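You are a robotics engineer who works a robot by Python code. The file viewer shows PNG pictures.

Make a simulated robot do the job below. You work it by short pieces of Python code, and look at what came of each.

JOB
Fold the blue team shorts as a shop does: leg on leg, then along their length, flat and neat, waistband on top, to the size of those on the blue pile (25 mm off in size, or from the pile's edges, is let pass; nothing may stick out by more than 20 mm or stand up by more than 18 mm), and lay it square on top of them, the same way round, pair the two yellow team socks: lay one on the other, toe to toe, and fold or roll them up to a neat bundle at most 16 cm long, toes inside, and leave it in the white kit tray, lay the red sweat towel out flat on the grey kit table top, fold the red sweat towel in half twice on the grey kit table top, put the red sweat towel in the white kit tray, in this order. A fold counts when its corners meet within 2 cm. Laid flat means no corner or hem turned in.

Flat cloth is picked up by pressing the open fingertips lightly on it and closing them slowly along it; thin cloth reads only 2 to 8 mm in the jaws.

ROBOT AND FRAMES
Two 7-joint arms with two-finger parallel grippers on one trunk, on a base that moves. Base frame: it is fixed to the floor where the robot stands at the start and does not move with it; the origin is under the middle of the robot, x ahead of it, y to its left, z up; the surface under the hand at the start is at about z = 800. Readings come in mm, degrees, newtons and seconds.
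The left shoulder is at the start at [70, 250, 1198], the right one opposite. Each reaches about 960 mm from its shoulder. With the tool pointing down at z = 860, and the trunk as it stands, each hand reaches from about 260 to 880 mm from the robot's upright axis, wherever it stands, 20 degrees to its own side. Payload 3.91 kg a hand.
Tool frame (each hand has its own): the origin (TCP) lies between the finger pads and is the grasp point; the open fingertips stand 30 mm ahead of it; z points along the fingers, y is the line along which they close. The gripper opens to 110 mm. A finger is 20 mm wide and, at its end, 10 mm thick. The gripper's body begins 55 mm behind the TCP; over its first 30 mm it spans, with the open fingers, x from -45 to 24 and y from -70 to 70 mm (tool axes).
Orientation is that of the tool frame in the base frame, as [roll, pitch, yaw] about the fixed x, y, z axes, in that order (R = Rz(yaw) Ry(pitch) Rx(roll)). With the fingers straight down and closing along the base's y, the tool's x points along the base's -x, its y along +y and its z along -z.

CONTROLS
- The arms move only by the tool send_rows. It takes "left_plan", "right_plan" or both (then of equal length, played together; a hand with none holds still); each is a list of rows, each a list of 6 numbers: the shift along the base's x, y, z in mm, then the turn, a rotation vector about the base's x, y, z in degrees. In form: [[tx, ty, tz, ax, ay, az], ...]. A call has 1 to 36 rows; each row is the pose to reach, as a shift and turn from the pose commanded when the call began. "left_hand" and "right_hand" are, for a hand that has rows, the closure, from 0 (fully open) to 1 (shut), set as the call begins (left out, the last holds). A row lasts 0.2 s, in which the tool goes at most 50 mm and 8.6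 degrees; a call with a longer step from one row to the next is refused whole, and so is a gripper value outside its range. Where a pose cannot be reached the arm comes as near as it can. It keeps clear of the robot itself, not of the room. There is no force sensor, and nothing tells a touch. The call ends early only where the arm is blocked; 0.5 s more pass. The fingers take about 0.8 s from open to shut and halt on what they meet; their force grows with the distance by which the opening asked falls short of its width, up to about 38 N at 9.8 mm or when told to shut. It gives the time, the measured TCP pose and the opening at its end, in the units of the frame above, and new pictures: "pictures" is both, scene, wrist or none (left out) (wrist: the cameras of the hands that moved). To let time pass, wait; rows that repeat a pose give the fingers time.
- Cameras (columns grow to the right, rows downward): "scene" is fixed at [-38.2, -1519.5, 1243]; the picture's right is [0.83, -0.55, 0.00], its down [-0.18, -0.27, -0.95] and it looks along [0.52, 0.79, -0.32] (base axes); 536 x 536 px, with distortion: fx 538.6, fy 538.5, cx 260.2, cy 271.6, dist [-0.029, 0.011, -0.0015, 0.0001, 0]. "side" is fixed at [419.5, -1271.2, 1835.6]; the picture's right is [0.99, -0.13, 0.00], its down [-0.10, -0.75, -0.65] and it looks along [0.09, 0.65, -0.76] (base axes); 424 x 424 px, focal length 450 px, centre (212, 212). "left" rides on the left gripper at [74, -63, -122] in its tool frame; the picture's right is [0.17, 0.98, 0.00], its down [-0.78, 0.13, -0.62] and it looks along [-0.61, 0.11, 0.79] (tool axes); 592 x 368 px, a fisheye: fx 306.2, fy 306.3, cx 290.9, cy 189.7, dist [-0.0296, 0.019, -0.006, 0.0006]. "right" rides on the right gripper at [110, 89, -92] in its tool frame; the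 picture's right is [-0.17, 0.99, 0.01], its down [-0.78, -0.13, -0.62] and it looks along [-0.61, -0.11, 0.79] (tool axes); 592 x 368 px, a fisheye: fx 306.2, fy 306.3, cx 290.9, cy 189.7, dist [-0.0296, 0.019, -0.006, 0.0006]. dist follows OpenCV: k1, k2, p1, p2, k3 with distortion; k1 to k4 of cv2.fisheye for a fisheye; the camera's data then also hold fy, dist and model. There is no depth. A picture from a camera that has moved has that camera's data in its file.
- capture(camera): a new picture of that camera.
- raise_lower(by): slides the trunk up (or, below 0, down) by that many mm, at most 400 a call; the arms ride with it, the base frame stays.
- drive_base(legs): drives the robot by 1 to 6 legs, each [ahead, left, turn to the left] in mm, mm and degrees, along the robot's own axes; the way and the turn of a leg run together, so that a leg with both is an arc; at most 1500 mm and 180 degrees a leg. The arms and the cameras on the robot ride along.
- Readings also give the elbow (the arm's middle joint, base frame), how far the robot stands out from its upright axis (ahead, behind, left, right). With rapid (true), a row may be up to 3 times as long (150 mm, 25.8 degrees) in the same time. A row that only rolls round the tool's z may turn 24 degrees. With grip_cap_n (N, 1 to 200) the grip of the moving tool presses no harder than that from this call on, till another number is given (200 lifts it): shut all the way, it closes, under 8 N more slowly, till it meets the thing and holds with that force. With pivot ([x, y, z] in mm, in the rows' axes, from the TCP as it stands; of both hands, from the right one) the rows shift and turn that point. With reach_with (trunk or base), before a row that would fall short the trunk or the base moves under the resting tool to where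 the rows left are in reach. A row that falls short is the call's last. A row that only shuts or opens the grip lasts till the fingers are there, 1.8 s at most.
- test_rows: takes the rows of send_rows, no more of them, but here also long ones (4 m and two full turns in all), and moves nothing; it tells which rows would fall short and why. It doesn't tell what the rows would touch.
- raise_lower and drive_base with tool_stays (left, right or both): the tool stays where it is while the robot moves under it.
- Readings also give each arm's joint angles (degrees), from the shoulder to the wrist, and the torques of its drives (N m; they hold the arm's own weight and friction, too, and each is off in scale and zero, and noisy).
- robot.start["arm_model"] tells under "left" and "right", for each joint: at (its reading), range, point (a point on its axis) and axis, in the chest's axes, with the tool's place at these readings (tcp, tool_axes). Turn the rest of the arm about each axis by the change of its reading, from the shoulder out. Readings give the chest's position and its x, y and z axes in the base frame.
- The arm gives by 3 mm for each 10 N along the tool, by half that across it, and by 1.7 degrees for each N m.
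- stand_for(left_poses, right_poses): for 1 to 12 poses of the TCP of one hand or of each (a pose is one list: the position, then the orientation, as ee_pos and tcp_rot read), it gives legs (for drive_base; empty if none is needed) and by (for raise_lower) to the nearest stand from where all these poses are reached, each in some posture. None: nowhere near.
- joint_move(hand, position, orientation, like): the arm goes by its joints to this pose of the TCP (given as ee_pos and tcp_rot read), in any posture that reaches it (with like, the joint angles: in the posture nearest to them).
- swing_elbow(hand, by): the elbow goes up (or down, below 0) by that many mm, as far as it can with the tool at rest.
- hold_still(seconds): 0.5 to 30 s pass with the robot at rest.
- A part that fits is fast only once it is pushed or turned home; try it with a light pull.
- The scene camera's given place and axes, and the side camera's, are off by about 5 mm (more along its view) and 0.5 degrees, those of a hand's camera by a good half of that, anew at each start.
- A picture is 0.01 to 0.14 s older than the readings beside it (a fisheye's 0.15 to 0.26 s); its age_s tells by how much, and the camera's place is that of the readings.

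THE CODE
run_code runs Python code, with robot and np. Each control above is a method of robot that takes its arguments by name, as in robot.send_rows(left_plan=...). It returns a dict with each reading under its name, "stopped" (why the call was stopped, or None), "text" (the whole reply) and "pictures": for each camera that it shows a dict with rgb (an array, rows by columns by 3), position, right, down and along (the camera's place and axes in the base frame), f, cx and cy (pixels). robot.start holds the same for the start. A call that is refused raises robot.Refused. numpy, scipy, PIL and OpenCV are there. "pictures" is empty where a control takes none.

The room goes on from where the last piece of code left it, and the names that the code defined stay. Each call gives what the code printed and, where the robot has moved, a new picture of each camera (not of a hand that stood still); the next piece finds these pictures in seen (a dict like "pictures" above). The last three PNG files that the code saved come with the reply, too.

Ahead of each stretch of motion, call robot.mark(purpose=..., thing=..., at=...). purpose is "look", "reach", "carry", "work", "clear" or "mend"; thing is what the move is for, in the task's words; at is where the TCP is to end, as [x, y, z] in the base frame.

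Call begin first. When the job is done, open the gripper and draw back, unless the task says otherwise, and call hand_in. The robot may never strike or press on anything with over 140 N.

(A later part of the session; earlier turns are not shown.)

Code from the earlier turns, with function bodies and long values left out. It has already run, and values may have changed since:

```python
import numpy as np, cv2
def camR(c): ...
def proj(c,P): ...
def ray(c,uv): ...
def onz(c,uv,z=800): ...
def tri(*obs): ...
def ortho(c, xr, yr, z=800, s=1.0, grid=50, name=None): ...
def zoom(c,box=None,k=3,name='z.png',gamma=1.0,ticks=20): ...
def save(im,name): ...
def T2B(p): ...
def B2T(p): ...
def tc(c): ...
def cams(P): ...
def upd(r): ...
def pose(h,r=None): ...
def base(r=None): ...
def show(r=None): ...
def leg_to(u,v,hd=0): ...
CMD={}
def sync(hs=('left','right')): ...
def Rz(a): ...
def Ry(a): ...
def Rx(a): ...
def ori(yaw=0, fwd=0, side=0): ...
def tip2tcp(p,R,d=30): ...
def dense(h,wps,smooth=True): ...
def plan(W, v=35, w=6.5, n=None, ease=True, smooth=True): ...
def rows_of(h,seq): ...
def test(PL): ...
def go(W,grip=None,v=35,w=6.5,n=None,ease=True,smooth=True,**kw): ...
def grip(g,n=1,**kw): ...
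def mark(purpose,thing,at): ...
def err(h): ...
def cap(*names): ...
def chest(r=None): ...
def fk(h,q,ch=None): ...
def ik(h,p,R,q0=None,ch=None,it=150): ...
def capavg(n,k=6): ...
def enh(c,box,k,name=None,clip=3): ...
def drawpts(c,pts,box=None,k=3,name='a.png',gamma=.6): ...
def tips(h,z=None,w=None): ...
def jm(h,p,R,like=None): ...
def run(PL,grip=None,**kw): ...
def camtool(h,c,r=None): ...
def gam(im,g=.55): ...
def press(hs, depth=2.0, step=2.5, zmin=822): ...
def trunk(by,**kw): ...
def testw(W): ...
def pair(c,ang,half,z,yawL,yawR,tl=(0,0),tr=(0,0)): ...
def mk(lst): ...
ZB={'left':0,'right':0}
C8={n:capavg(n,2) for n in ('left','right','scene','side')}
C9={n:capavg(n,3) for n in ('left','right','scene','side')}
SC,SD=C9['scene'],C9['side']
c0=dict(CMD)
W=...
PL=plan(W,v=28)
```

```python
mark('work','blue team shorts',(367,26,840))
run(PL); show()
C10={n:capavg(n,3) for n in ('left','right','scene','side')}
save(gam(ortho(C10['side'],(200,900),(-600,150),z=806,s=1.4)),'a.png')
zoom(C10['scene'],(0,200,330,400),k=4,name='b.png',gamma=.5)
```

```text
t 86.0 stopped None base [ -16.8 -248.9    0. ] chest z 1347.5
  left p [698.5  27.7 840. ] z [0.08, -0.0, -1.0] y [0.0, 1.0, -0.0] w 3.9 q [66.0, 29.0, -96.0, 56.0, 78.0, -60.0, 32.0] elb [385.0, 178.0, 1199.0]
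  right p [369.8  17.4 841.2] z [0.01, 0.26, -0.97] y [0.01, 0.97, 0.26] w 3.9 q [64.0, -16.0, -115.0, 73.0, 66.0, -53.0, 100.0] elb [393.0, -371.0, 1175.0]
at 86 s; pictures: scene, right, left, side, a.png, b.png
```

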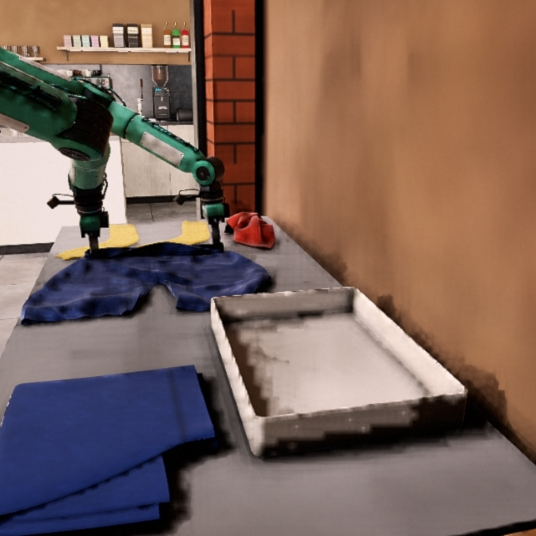

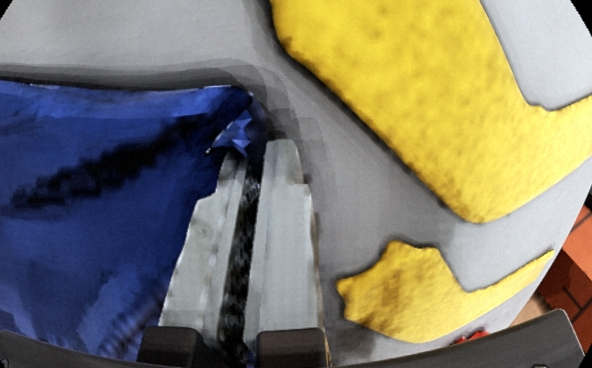

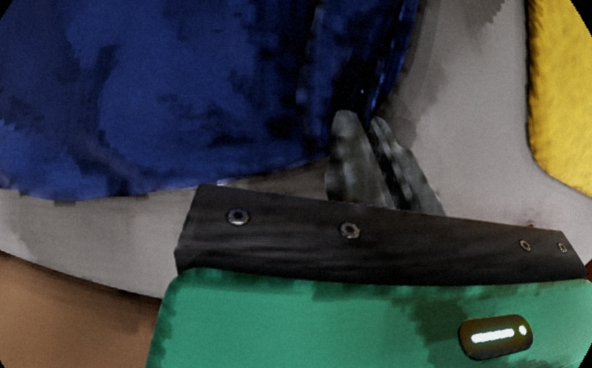

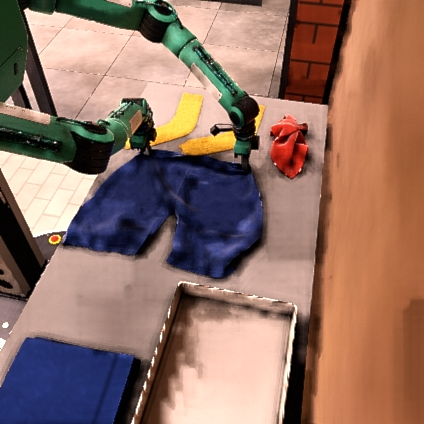

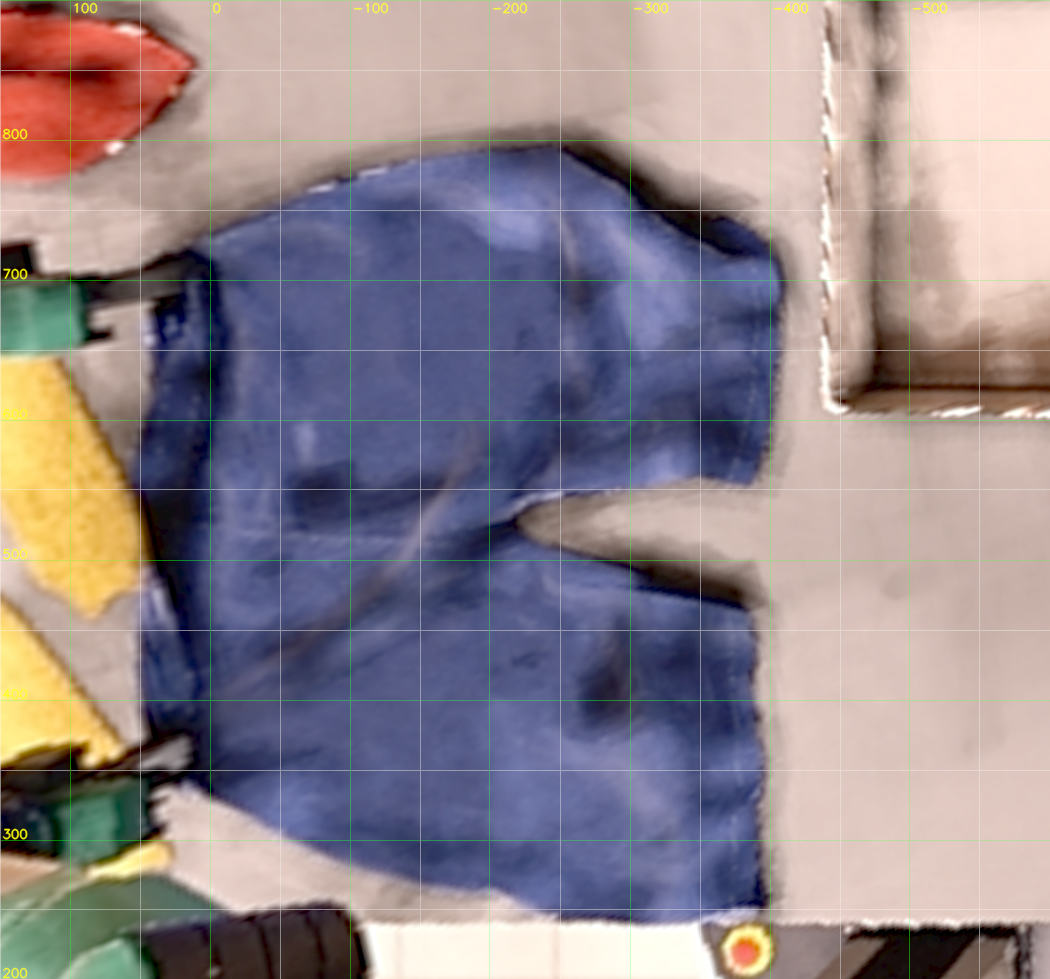

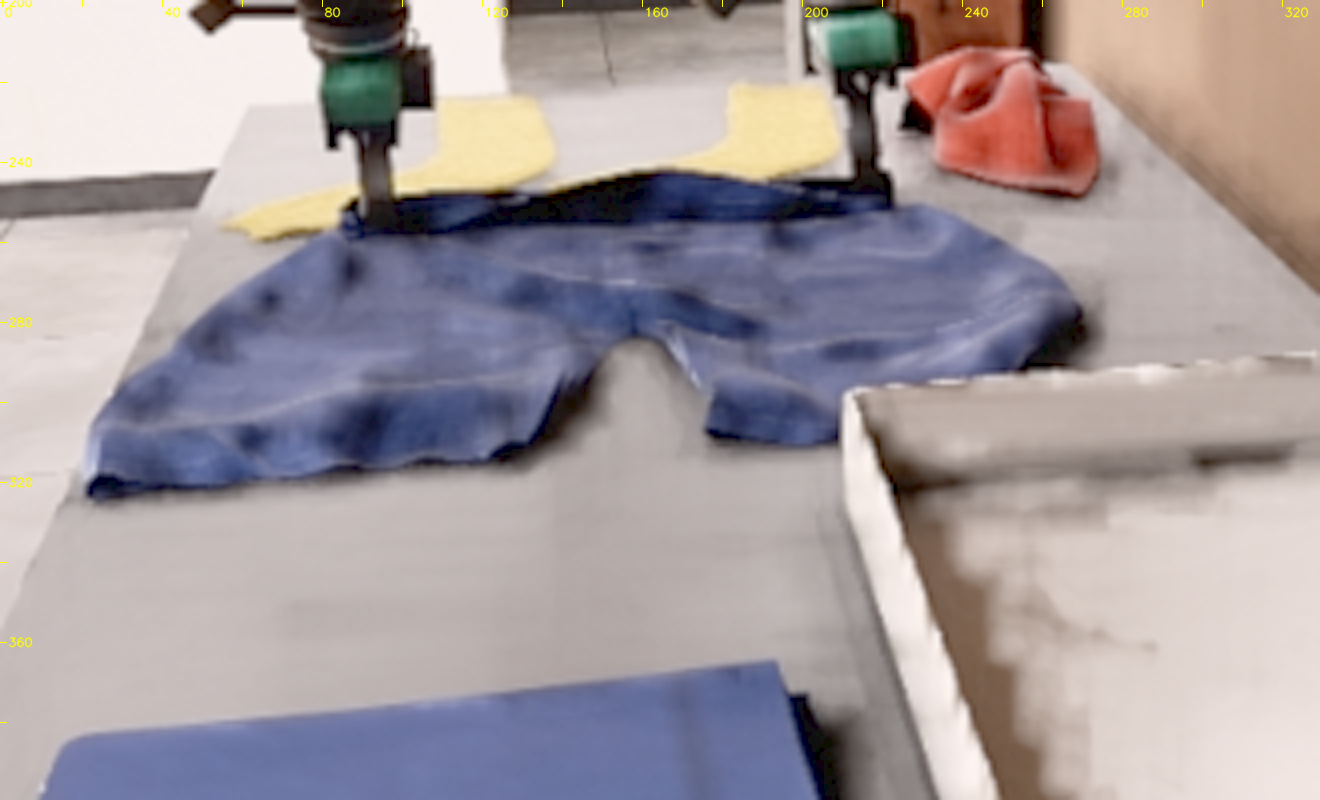

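```python
mark('clear','blue team shorts',(370,20,900))
grip({'left':36,'right':36},n=2)
mark('reach','blue team shorts',(600,-420,1010))
PL=plan({'left':[((698,32,900),None),((600,40,1040),ori(0))],'right':[((370,10,900),None),((590,-430,1020),ori(0))]},v=42); test(PL); run(PL); show()
C11={n:capavg(n,3) for n in ('left','right','scene','side')}
save(gam(ortho(C11['side'],(200,900),(-600,150),z=806,s=1.4)),'a.png')
save(gam(ortho(C11['right'],(450,900),(-500,100),z=808,s=1.8)),'b.png')
save(gam(ortho(C11['left'],(450,900),(-500,100),z=808,s=1.8)),'c.png')
```

```text
16 rows: every row is in reach
t 91.7 stopped None base [ -16.8 -248.9    0. ] chest z 1348.9
  left p [ 600.7   40.3 1039.5] z [0.0, -0.0, -1.0] y [0.0, 1.0, -0.0] w 35.9 q [81.0, 49.0, -94.0, 95.0, 82.0, -79.0, 47.0] elb [332.0, 291.0, 1303.0]
  right p [ 589.7 -429.8 1019.3] z [-0.0, 0.0, -1.0] y [0.0, 1.0, 0.0] w 35.9 q [90.0, 36.0, -110.0, 95.0, 88.0, -70.0, 59.0] elb [388.0, -718.0, 1339.0]
at 92 s; pictures: scene, right, left, side, a.png, b.png, c.png
```

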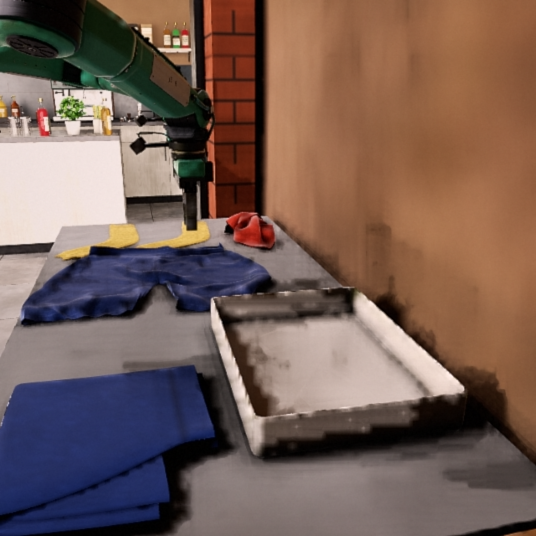

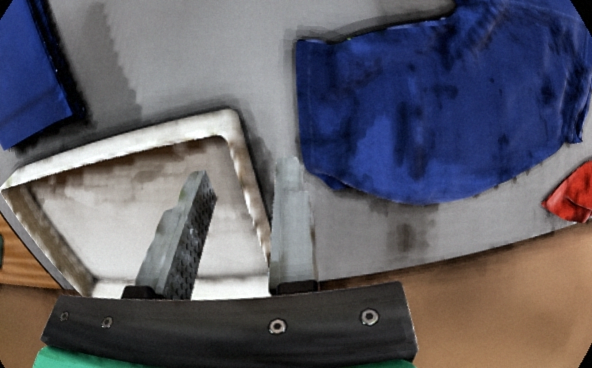

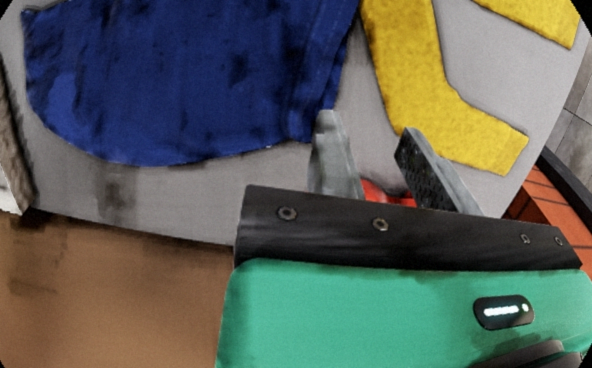

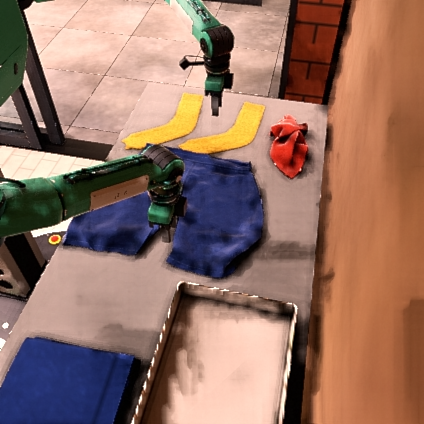

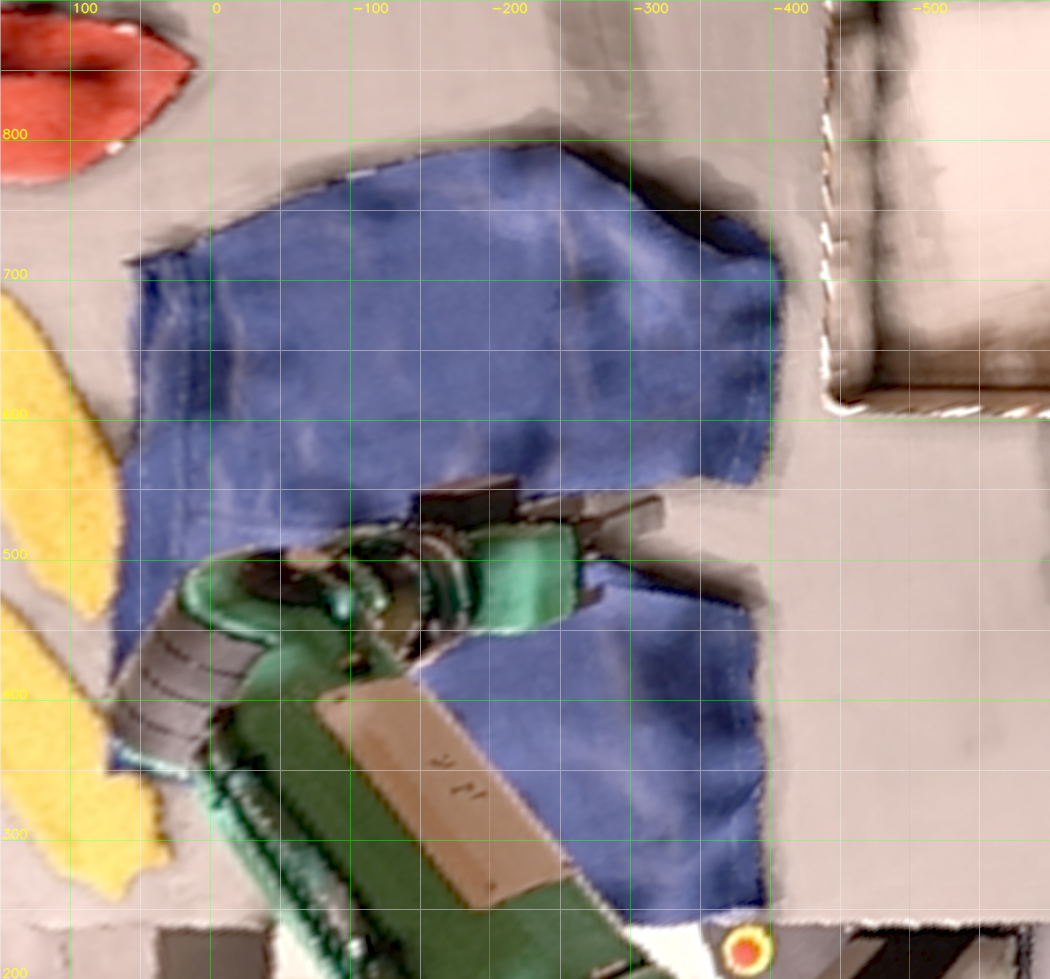

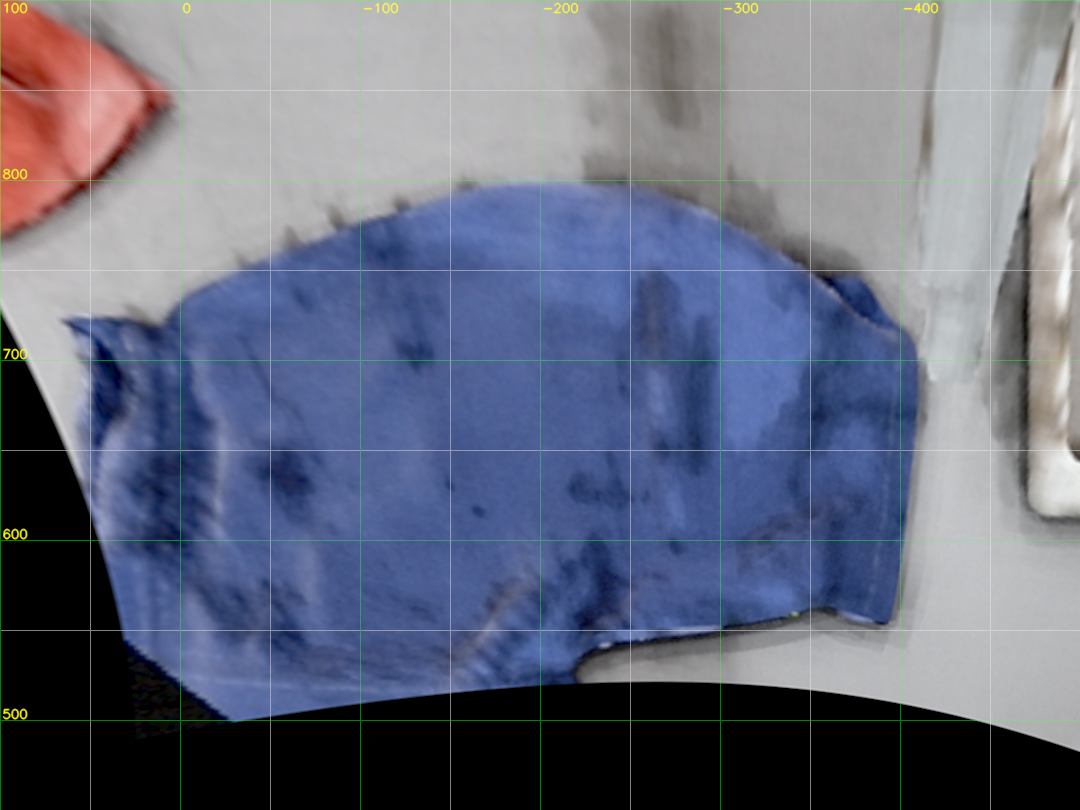

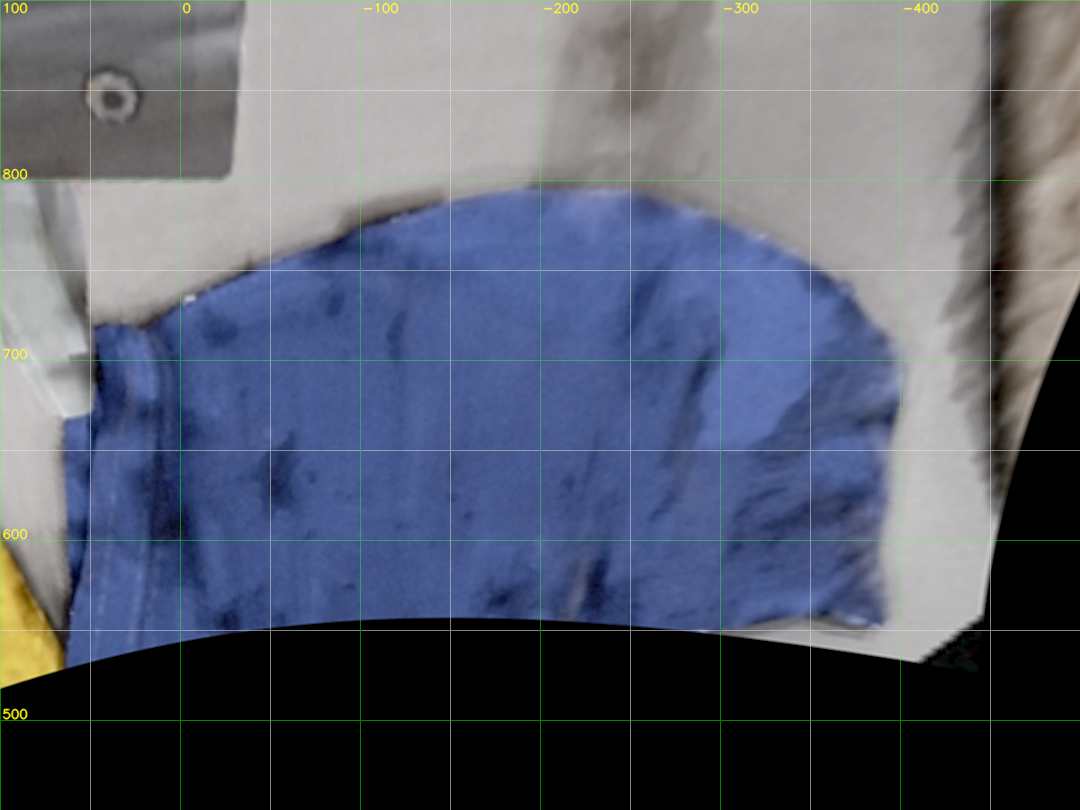

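```python
def drive(u,v,hd=0,**kw):
    r=upd(robot.drive_base(legs=[leg_to(u,v,hd)],**kw)); ts=kw.get('tool_stays')
    if r['stopped']: print(r['text'])
    for h in ('left','right'):
        if not(ts in (h,'both')): sync([h])
    return r
mark('reach','blue team shorts',(750,-440,930))
drive(45,-205); show()
PL=plan({'right':[((745,-455,950),ori(90))]},v=35,w=8); test(PL); run(PL); show()
C12={n:capavg(n,4) for n in ('left','right','scene','side')}
zoom(C12['right'],(150,60,592,300),k=3,name='a.png',gamma=.5)
save(gam(ortho(C12['right'],(500,900),(-460,-60),z=808,s=2.2)),'b.png')
```

```text
t 93.4 stopped None base [  50.2 -204.1   -0.1] chest z 1348.8
  left p [ 663.5   83.7 1039.3] z [-0.0, -0.0, -1.0] y [0.0, 1.0, -0.0] w 35.9 q [81.0, 49.0, -94.0, 95.0, 83.0, -79.0, 47.0] elb [395.0, 333.0, 1303.0]
  right p [ 652.3 -386.6 1019.9] z [-0.0, 0.0, -1.0] y [0.0, 1.0, 0.0] w 35.9 q [90.0, 36.0, -110.0, 95.0, 88.0, -70.0, 59.0] elb [451.0, -675.0, 1340.0]
13 rows: every row is in reach
t 96.3 stopped None base [  50.  -204.3   -0.2] chest z 1348.7
  left p [ 663.6   83.  1039.6] z [-0.0, -0.0, -1.0] y [0.0, 1.0, -0.0] w 35.9 q [81.0, 49.0, -94.0, 94.0, 83.0, -79.0, 47.0] elb [395.0, 333.0, 1303.0]
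  right p [ 745.1 -455.9  949.6] z [-0.0, 0.0, -1.0] y [-1.0, 0.0, 0.0] w 35.9 q [82.0, 32.0, -109.0, 69.0, 92.0, -66.0, -52.0] elb [463.0, -649.0, 1294.0]
at 96 s; pictures: scene, right, left, side, a.png, b.png
```

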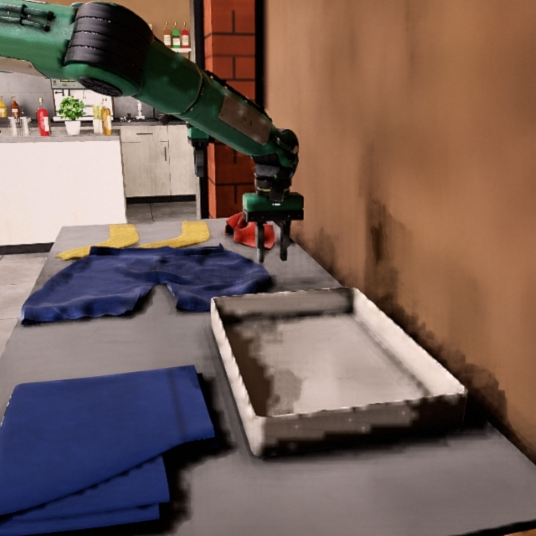

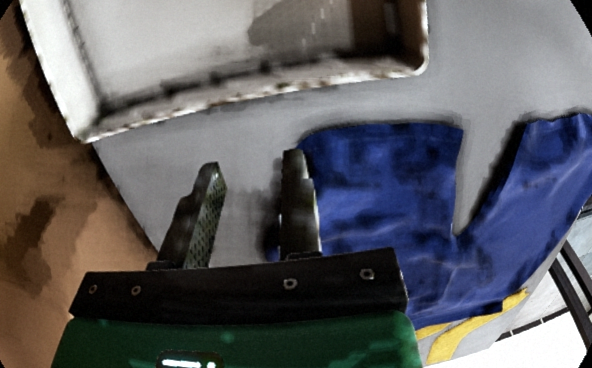

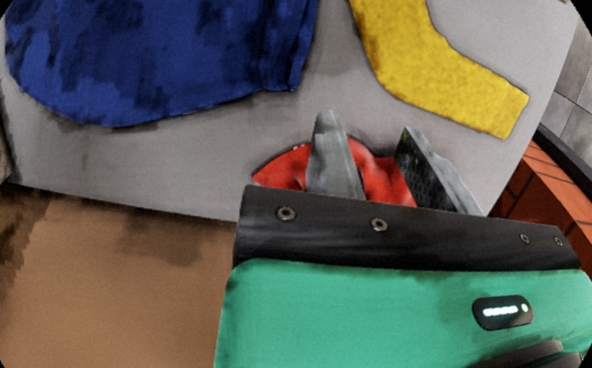

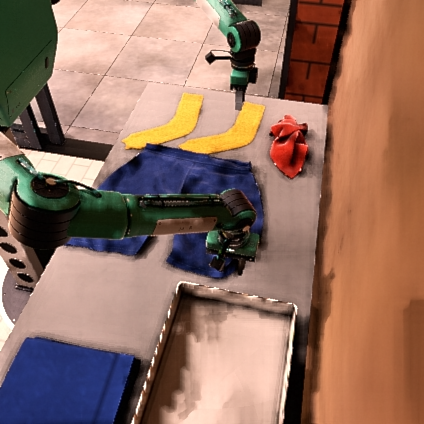

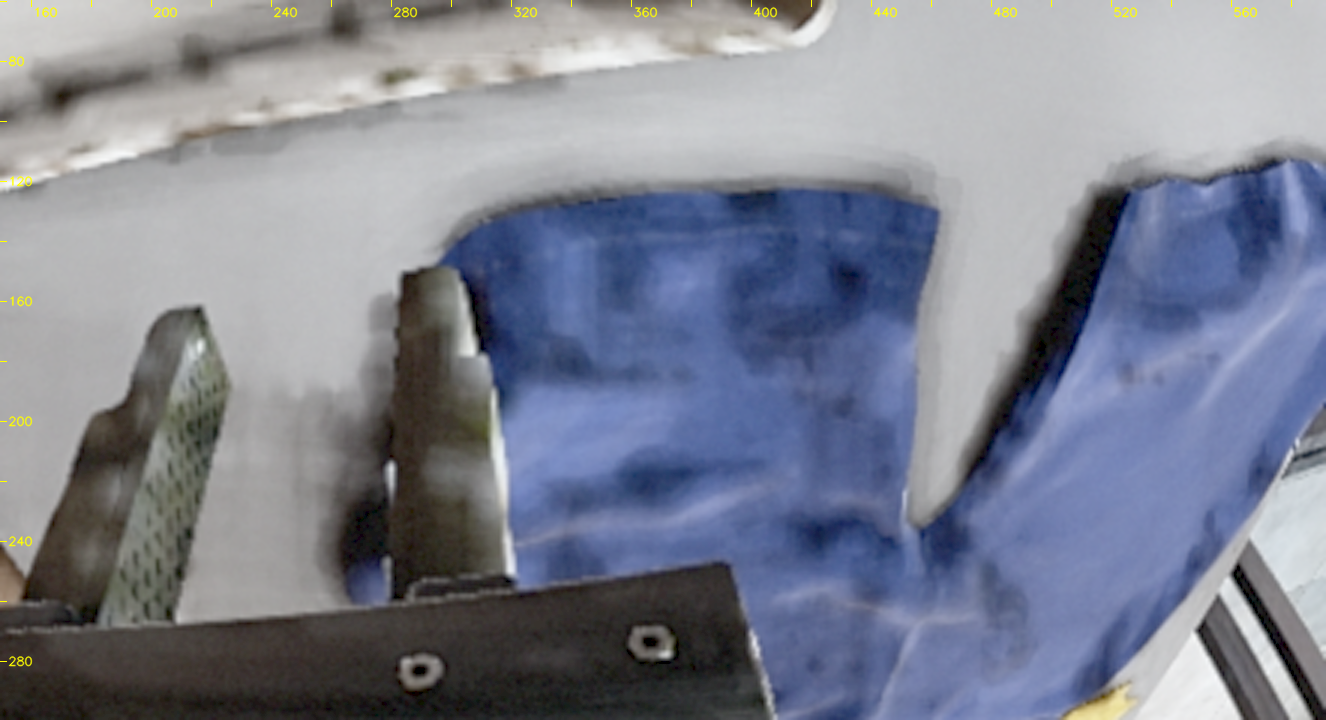

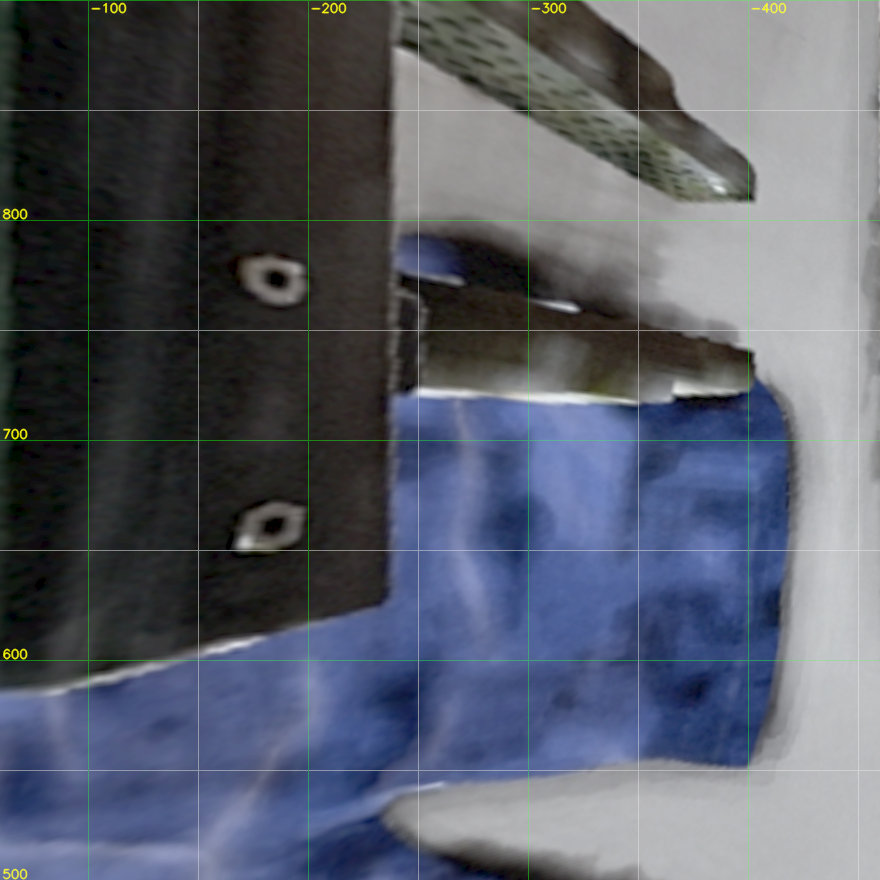

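```python
def bluemask(im):
    im=im.astype(float); return ((im[...,2]>im[...,0]*1.35+3)&(im[...,2]>im[...,1]*1.2)).astype(np.uint8)
def yelmask(im):
    im=im.astype(float); return ((im[...,2]<im[...,1]*.6)&(im[...,1]>im[...,0]*.6)&(im[...,0]>70)).astype(np.uint8)
def redmask(im):
    im=im.astype(float); return ((im[...,1]<im[...,0]*.5)&(im[...,2]<im[...,0]*.5)&(im[...,0]>40)).astype(np.uint8)
def overlay(cs,xr,yr,z,s,maskf,name):
    im=gam(ortho(cs[0],xr,yr,z,s)).copy(); cols=[(255,0,0),(0,255,0),(0,255,255),(255,0,255),(255,255,0)]
    for c,col in zip(cs,cols):
        m=maskf(ortho(c,xr,yr,z,s,grid=0)); m=cv2.morphologyEx(m,cv2.MORPH_CLOSE,np.ones((7,7)))
        ct,_=cv2.findContours(m,cv2.RETR_EXTERNAL,cv2.CHAIN_APPROX_NONE); cv2.drawContours(im,[x for x in ct if len(x)>60],-1,col,1)
    if name: save(im,name)
    return im
overlay([C11['right'],C11['left'],C12['left'],C12['right'],C11['side']],(450,850),(-480,200),804,2,lambda i:bluemask(i)|yelmask(i),'a.png')
print(onz(C12['right'],[(424,70)],862))
```

```text
[[ 622.5 -484.5  862. ]]
at 96 s; pictures: a.png
```

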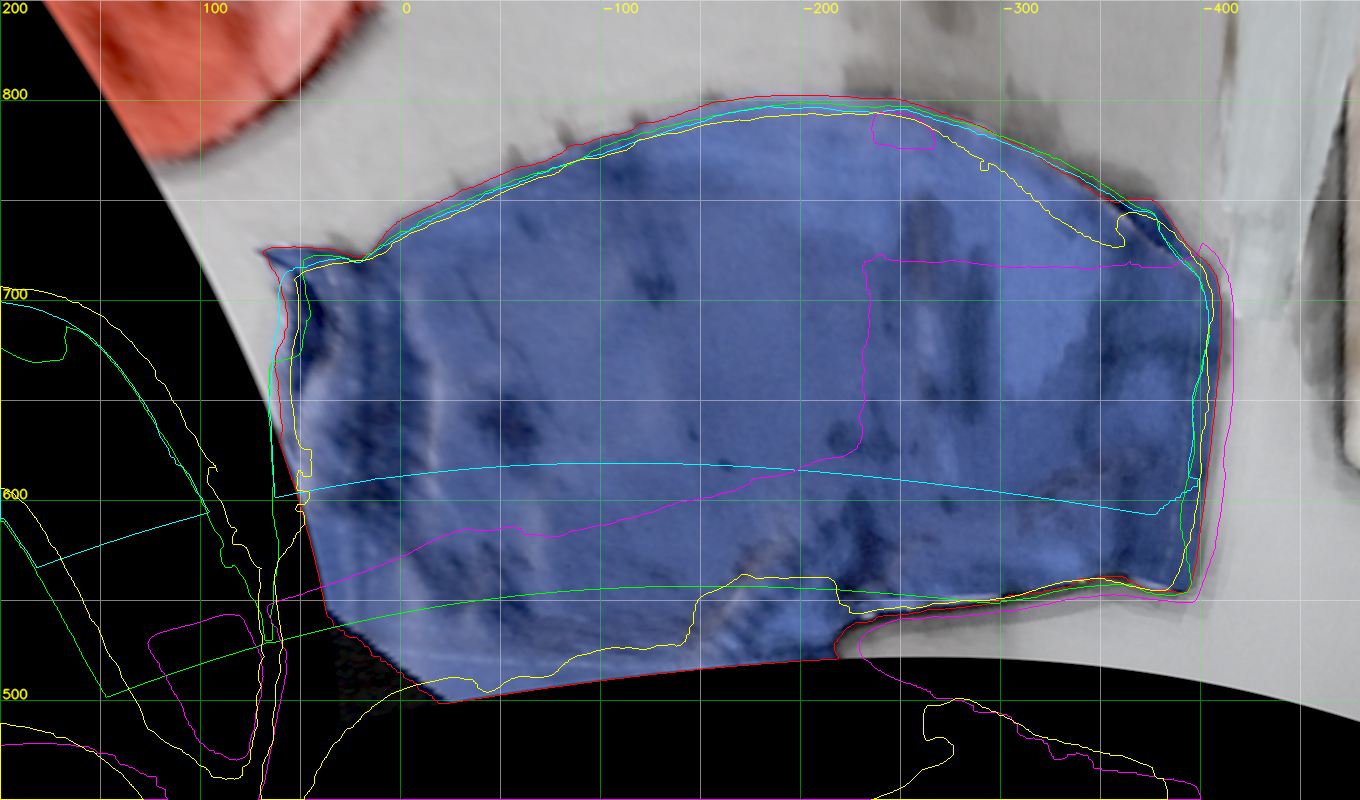

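```python
def pinch(G,z0=831,depth=1.5,cap=38):
    hs=list(G); press(hs,depth=depth)
    r=grip({h:0 for h in hs},n=6,grip_cap_n=cap); print('held',{h:r[h+'_gripper_width'] for h in hs},{h:err(h) for h in hs}); return r
for h in ZB: ZB[h]=float(err(h)[2])
mark('reach','blue team shorts',(678,-402,830))
PL=plan({'right':[((690,-408,900),ori(20)),((678,-402,860),ori(0)),((678,-402,830),ori(0))]},v=30,w=8); test(PL); run(PL,{'right':46}); print(err('right'),ZB)
mark('work','blue team shorts',(678,-402,830))
pinch(['right'])
mark('work','blue team shorts',(665,-390,950))
go({'right':[((665,-390,950),None)]},v=25); show()
C13={n:capavg(n,3) for n in ('left','right','scene','side')}
save(np.hstack([zoom(C13['scene'],(140,190,300,330),k=5,name=None,gamma=.45),zoom(C13['side'],(140,160,300,300),k=5,name=None,gamma=.45)]),'c.png')
```

```text
14 rows: every row is in reach
[0.5 0.5 2.1] {'left': 0.2999999999999545, 'right': -0.39999999999997726}
press {'right': (np.float64(830.0), array([0.5, 0.5, 2.1]))}
held {'right': 2.3} {'right': array([0.4, 0.5, 1.9])}
t 103.4 stopped None base [  50.  -204.3   -0.2] chest z 1348.5
  left p [ 663.7   83.2 1039.3] z [-0.0, -0.0, -1.0] y [0.0, 1.0, -0.0] w 35.9 q [81.0, 49.0, -94.0, 94.0, 83.0, -79.0, 47.0] elb [395.0, 334.0, 1302.0]
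  right p [ 665.2 -390.7  950.1] z [-0.0, 0.0, -1.0] y [0.0, 1.0, 0.0] w 2.3 q [83.0, 33.0, -111.0, 88.0, 84.0, -65.0, 56.0] elb [457.0, -659.0, 1299.0]
at 104 s; pictures: scene, right, side, c.png
```

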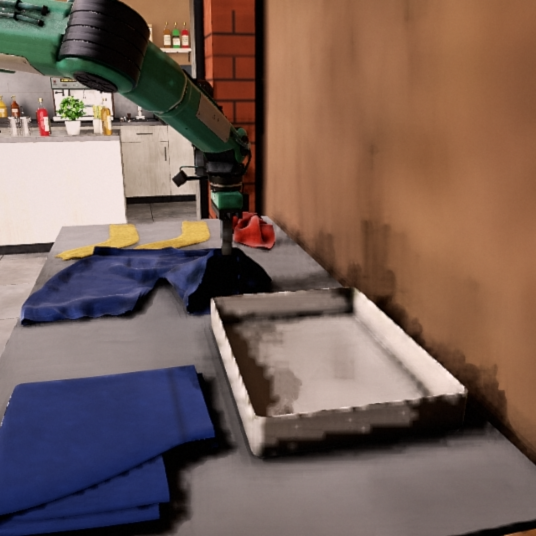

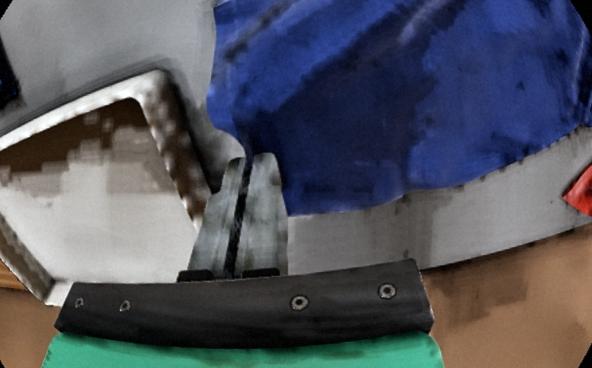

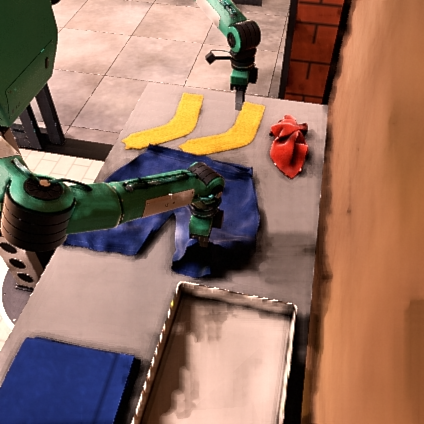

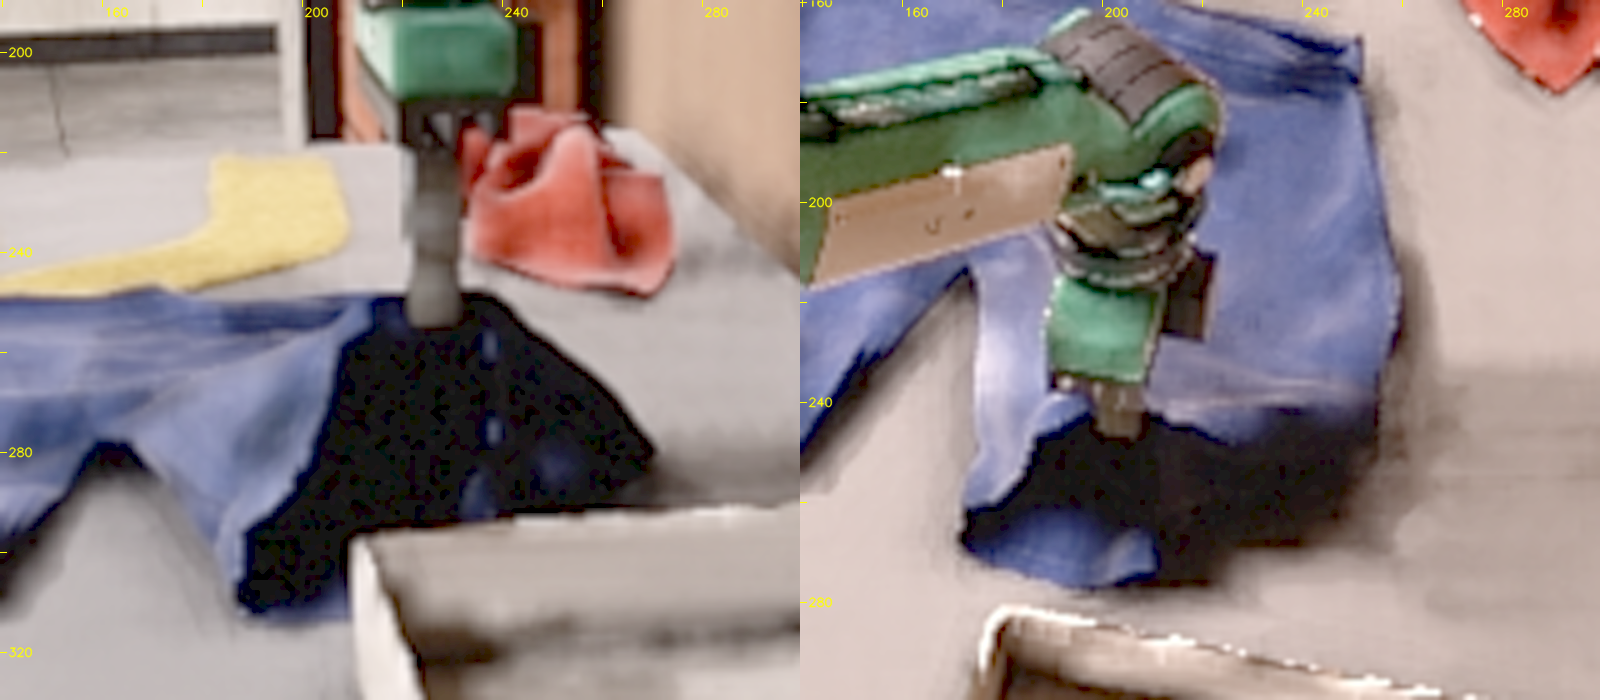

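```python
def capf(n,k=12):
    cs=[tc(robot.capture(camera=n)['pictures'][n]) for i in range(k)]
    c=dict(cs[-1]); c['f32']=np.mean([x['rgb'].astype(np.float32) for x in cs],0); c['rgb']=c['f32'].round().astype(np.uint8); return c
def boost(c,box,k,hi=70):
    x0,y0,x1,y1=box; im=cv2.resize(c['f32'][y0:y1,x0:x1],None,fx=k,fy=k,interpolation=cv2.INTER_CUBIC)
    lo=np.percentile(im,0.5); return (255*np.clip((im-lo)/(hi-lo),0,1)**.6).astype(np.uint8)
a=capf('scene'); b=capf('side'); l=capf('left',4); rr=capf('right',4)
save(np.hstack([boost(a,(170,225,290,330),7),boost(b,(160,195,280,300),7)]),'a.png')
save(boost(l,(0,0,200,200),4,150),'b.png'); save(boost(rr,(180,0,480,260),3.5,150),'c.png')
```

```text
at 104 s; pictures: a.png, b.png, c.png
```

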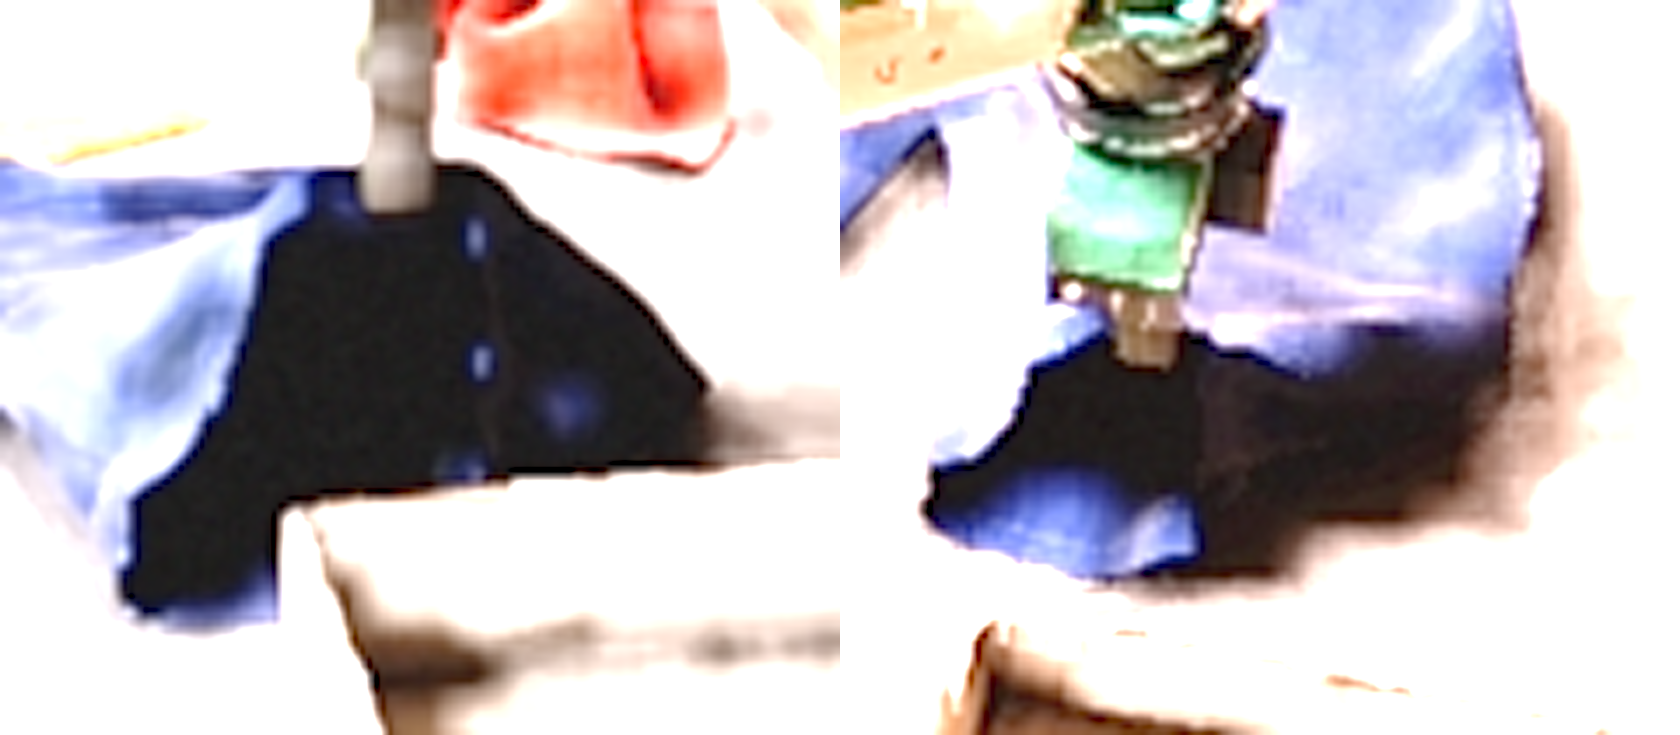

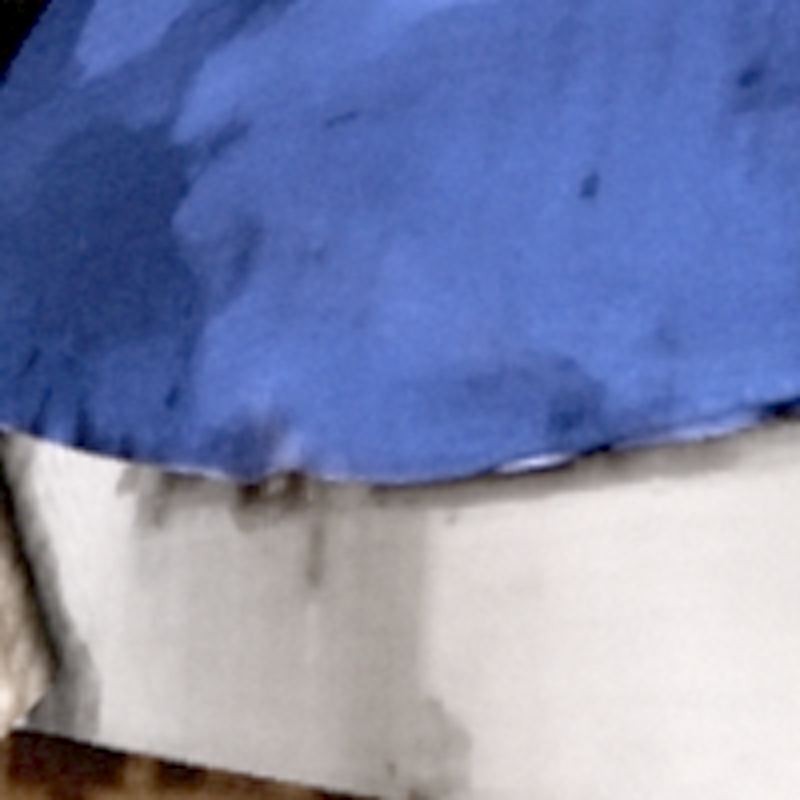

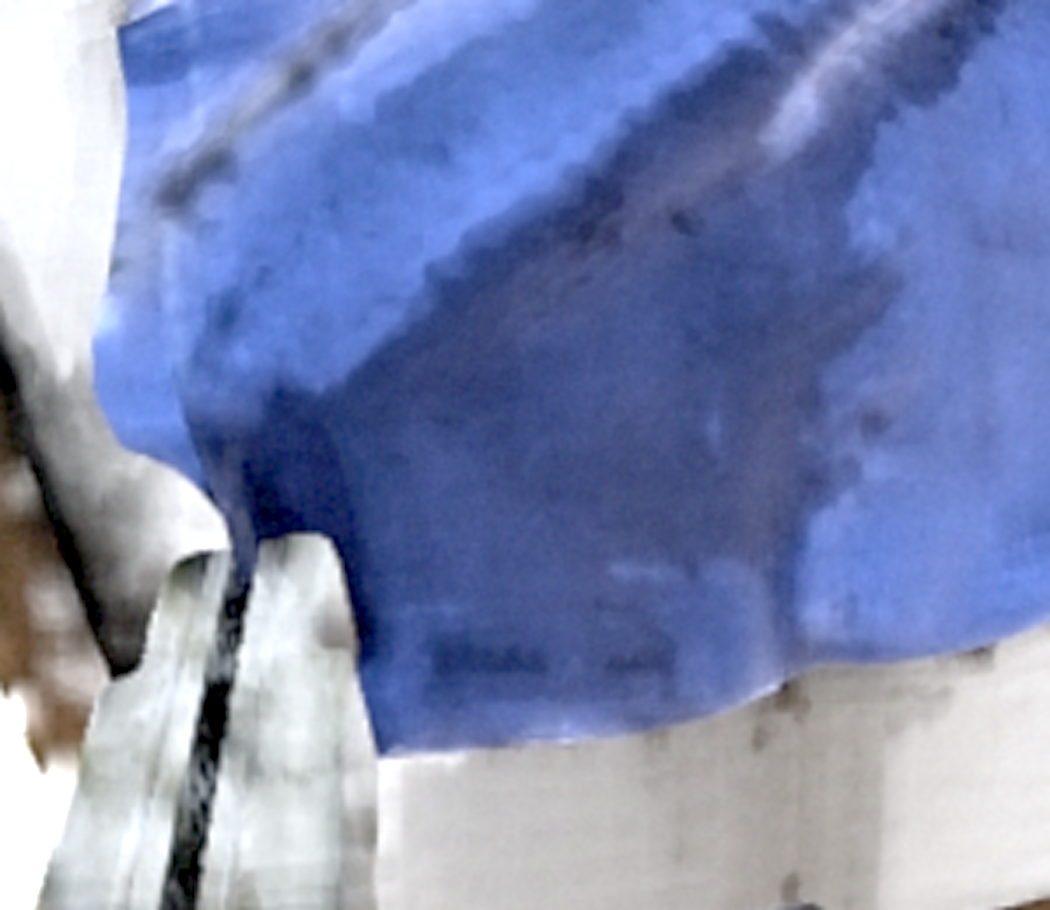

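```python
mark('work','blue team shorts',(572,-398,865))
go({'right':[((622,-394,928),None),((572,-398,865),None)]},v=22)
mark('clear','blue team shorts',(600,-430,960))
grip({'right':40},n=2)
mark('reach','blue team shorts',(640,-440,980))
go({'right':[((575,-408,915),None),((640,-440,980),ori(30))]},v=35); show()
C14={n:capf(n,4) for n in ('left','right','scene','side')}
save(gam(ortho(C14['right'],(480,850),(-480,-100),z=808,s=2.4)),'b.png')
save(np.hstack([zoom(C14['scene'],(140,190,300,330),k=5,name=None,gamma=.45),zoom(C14['side'],(140,160,300,300),k=5,name=None,gamma=.45)]),'c.png')
```

```text
t 109.6 stopped None base [  50.  -204.3   -0.2] chest z 1347.1
  left p [ 663.7   82.8 1039.6] z [-0.0, -0.0, -1.0] y [0.0, 1.0, -0.0] w 35.9 q [81.0, 49.0, -94.0, 94.0, 83.0, -79.0, 47.0] elb [395.0, 334.0, 1302.0]
  right p [ 640.7 -440.5  980.2] z [0.0, 0.0, -1.0] y [-0.5, 0.87, 0.0] w 40.6 q [88.0, 41.0, -114.0, 96.0, 86.0, -65.0, 25.0] elb [428.0, -705.0, 1330.0]
at 110 s; pictures: scene, right, side, b.png, c.png
```

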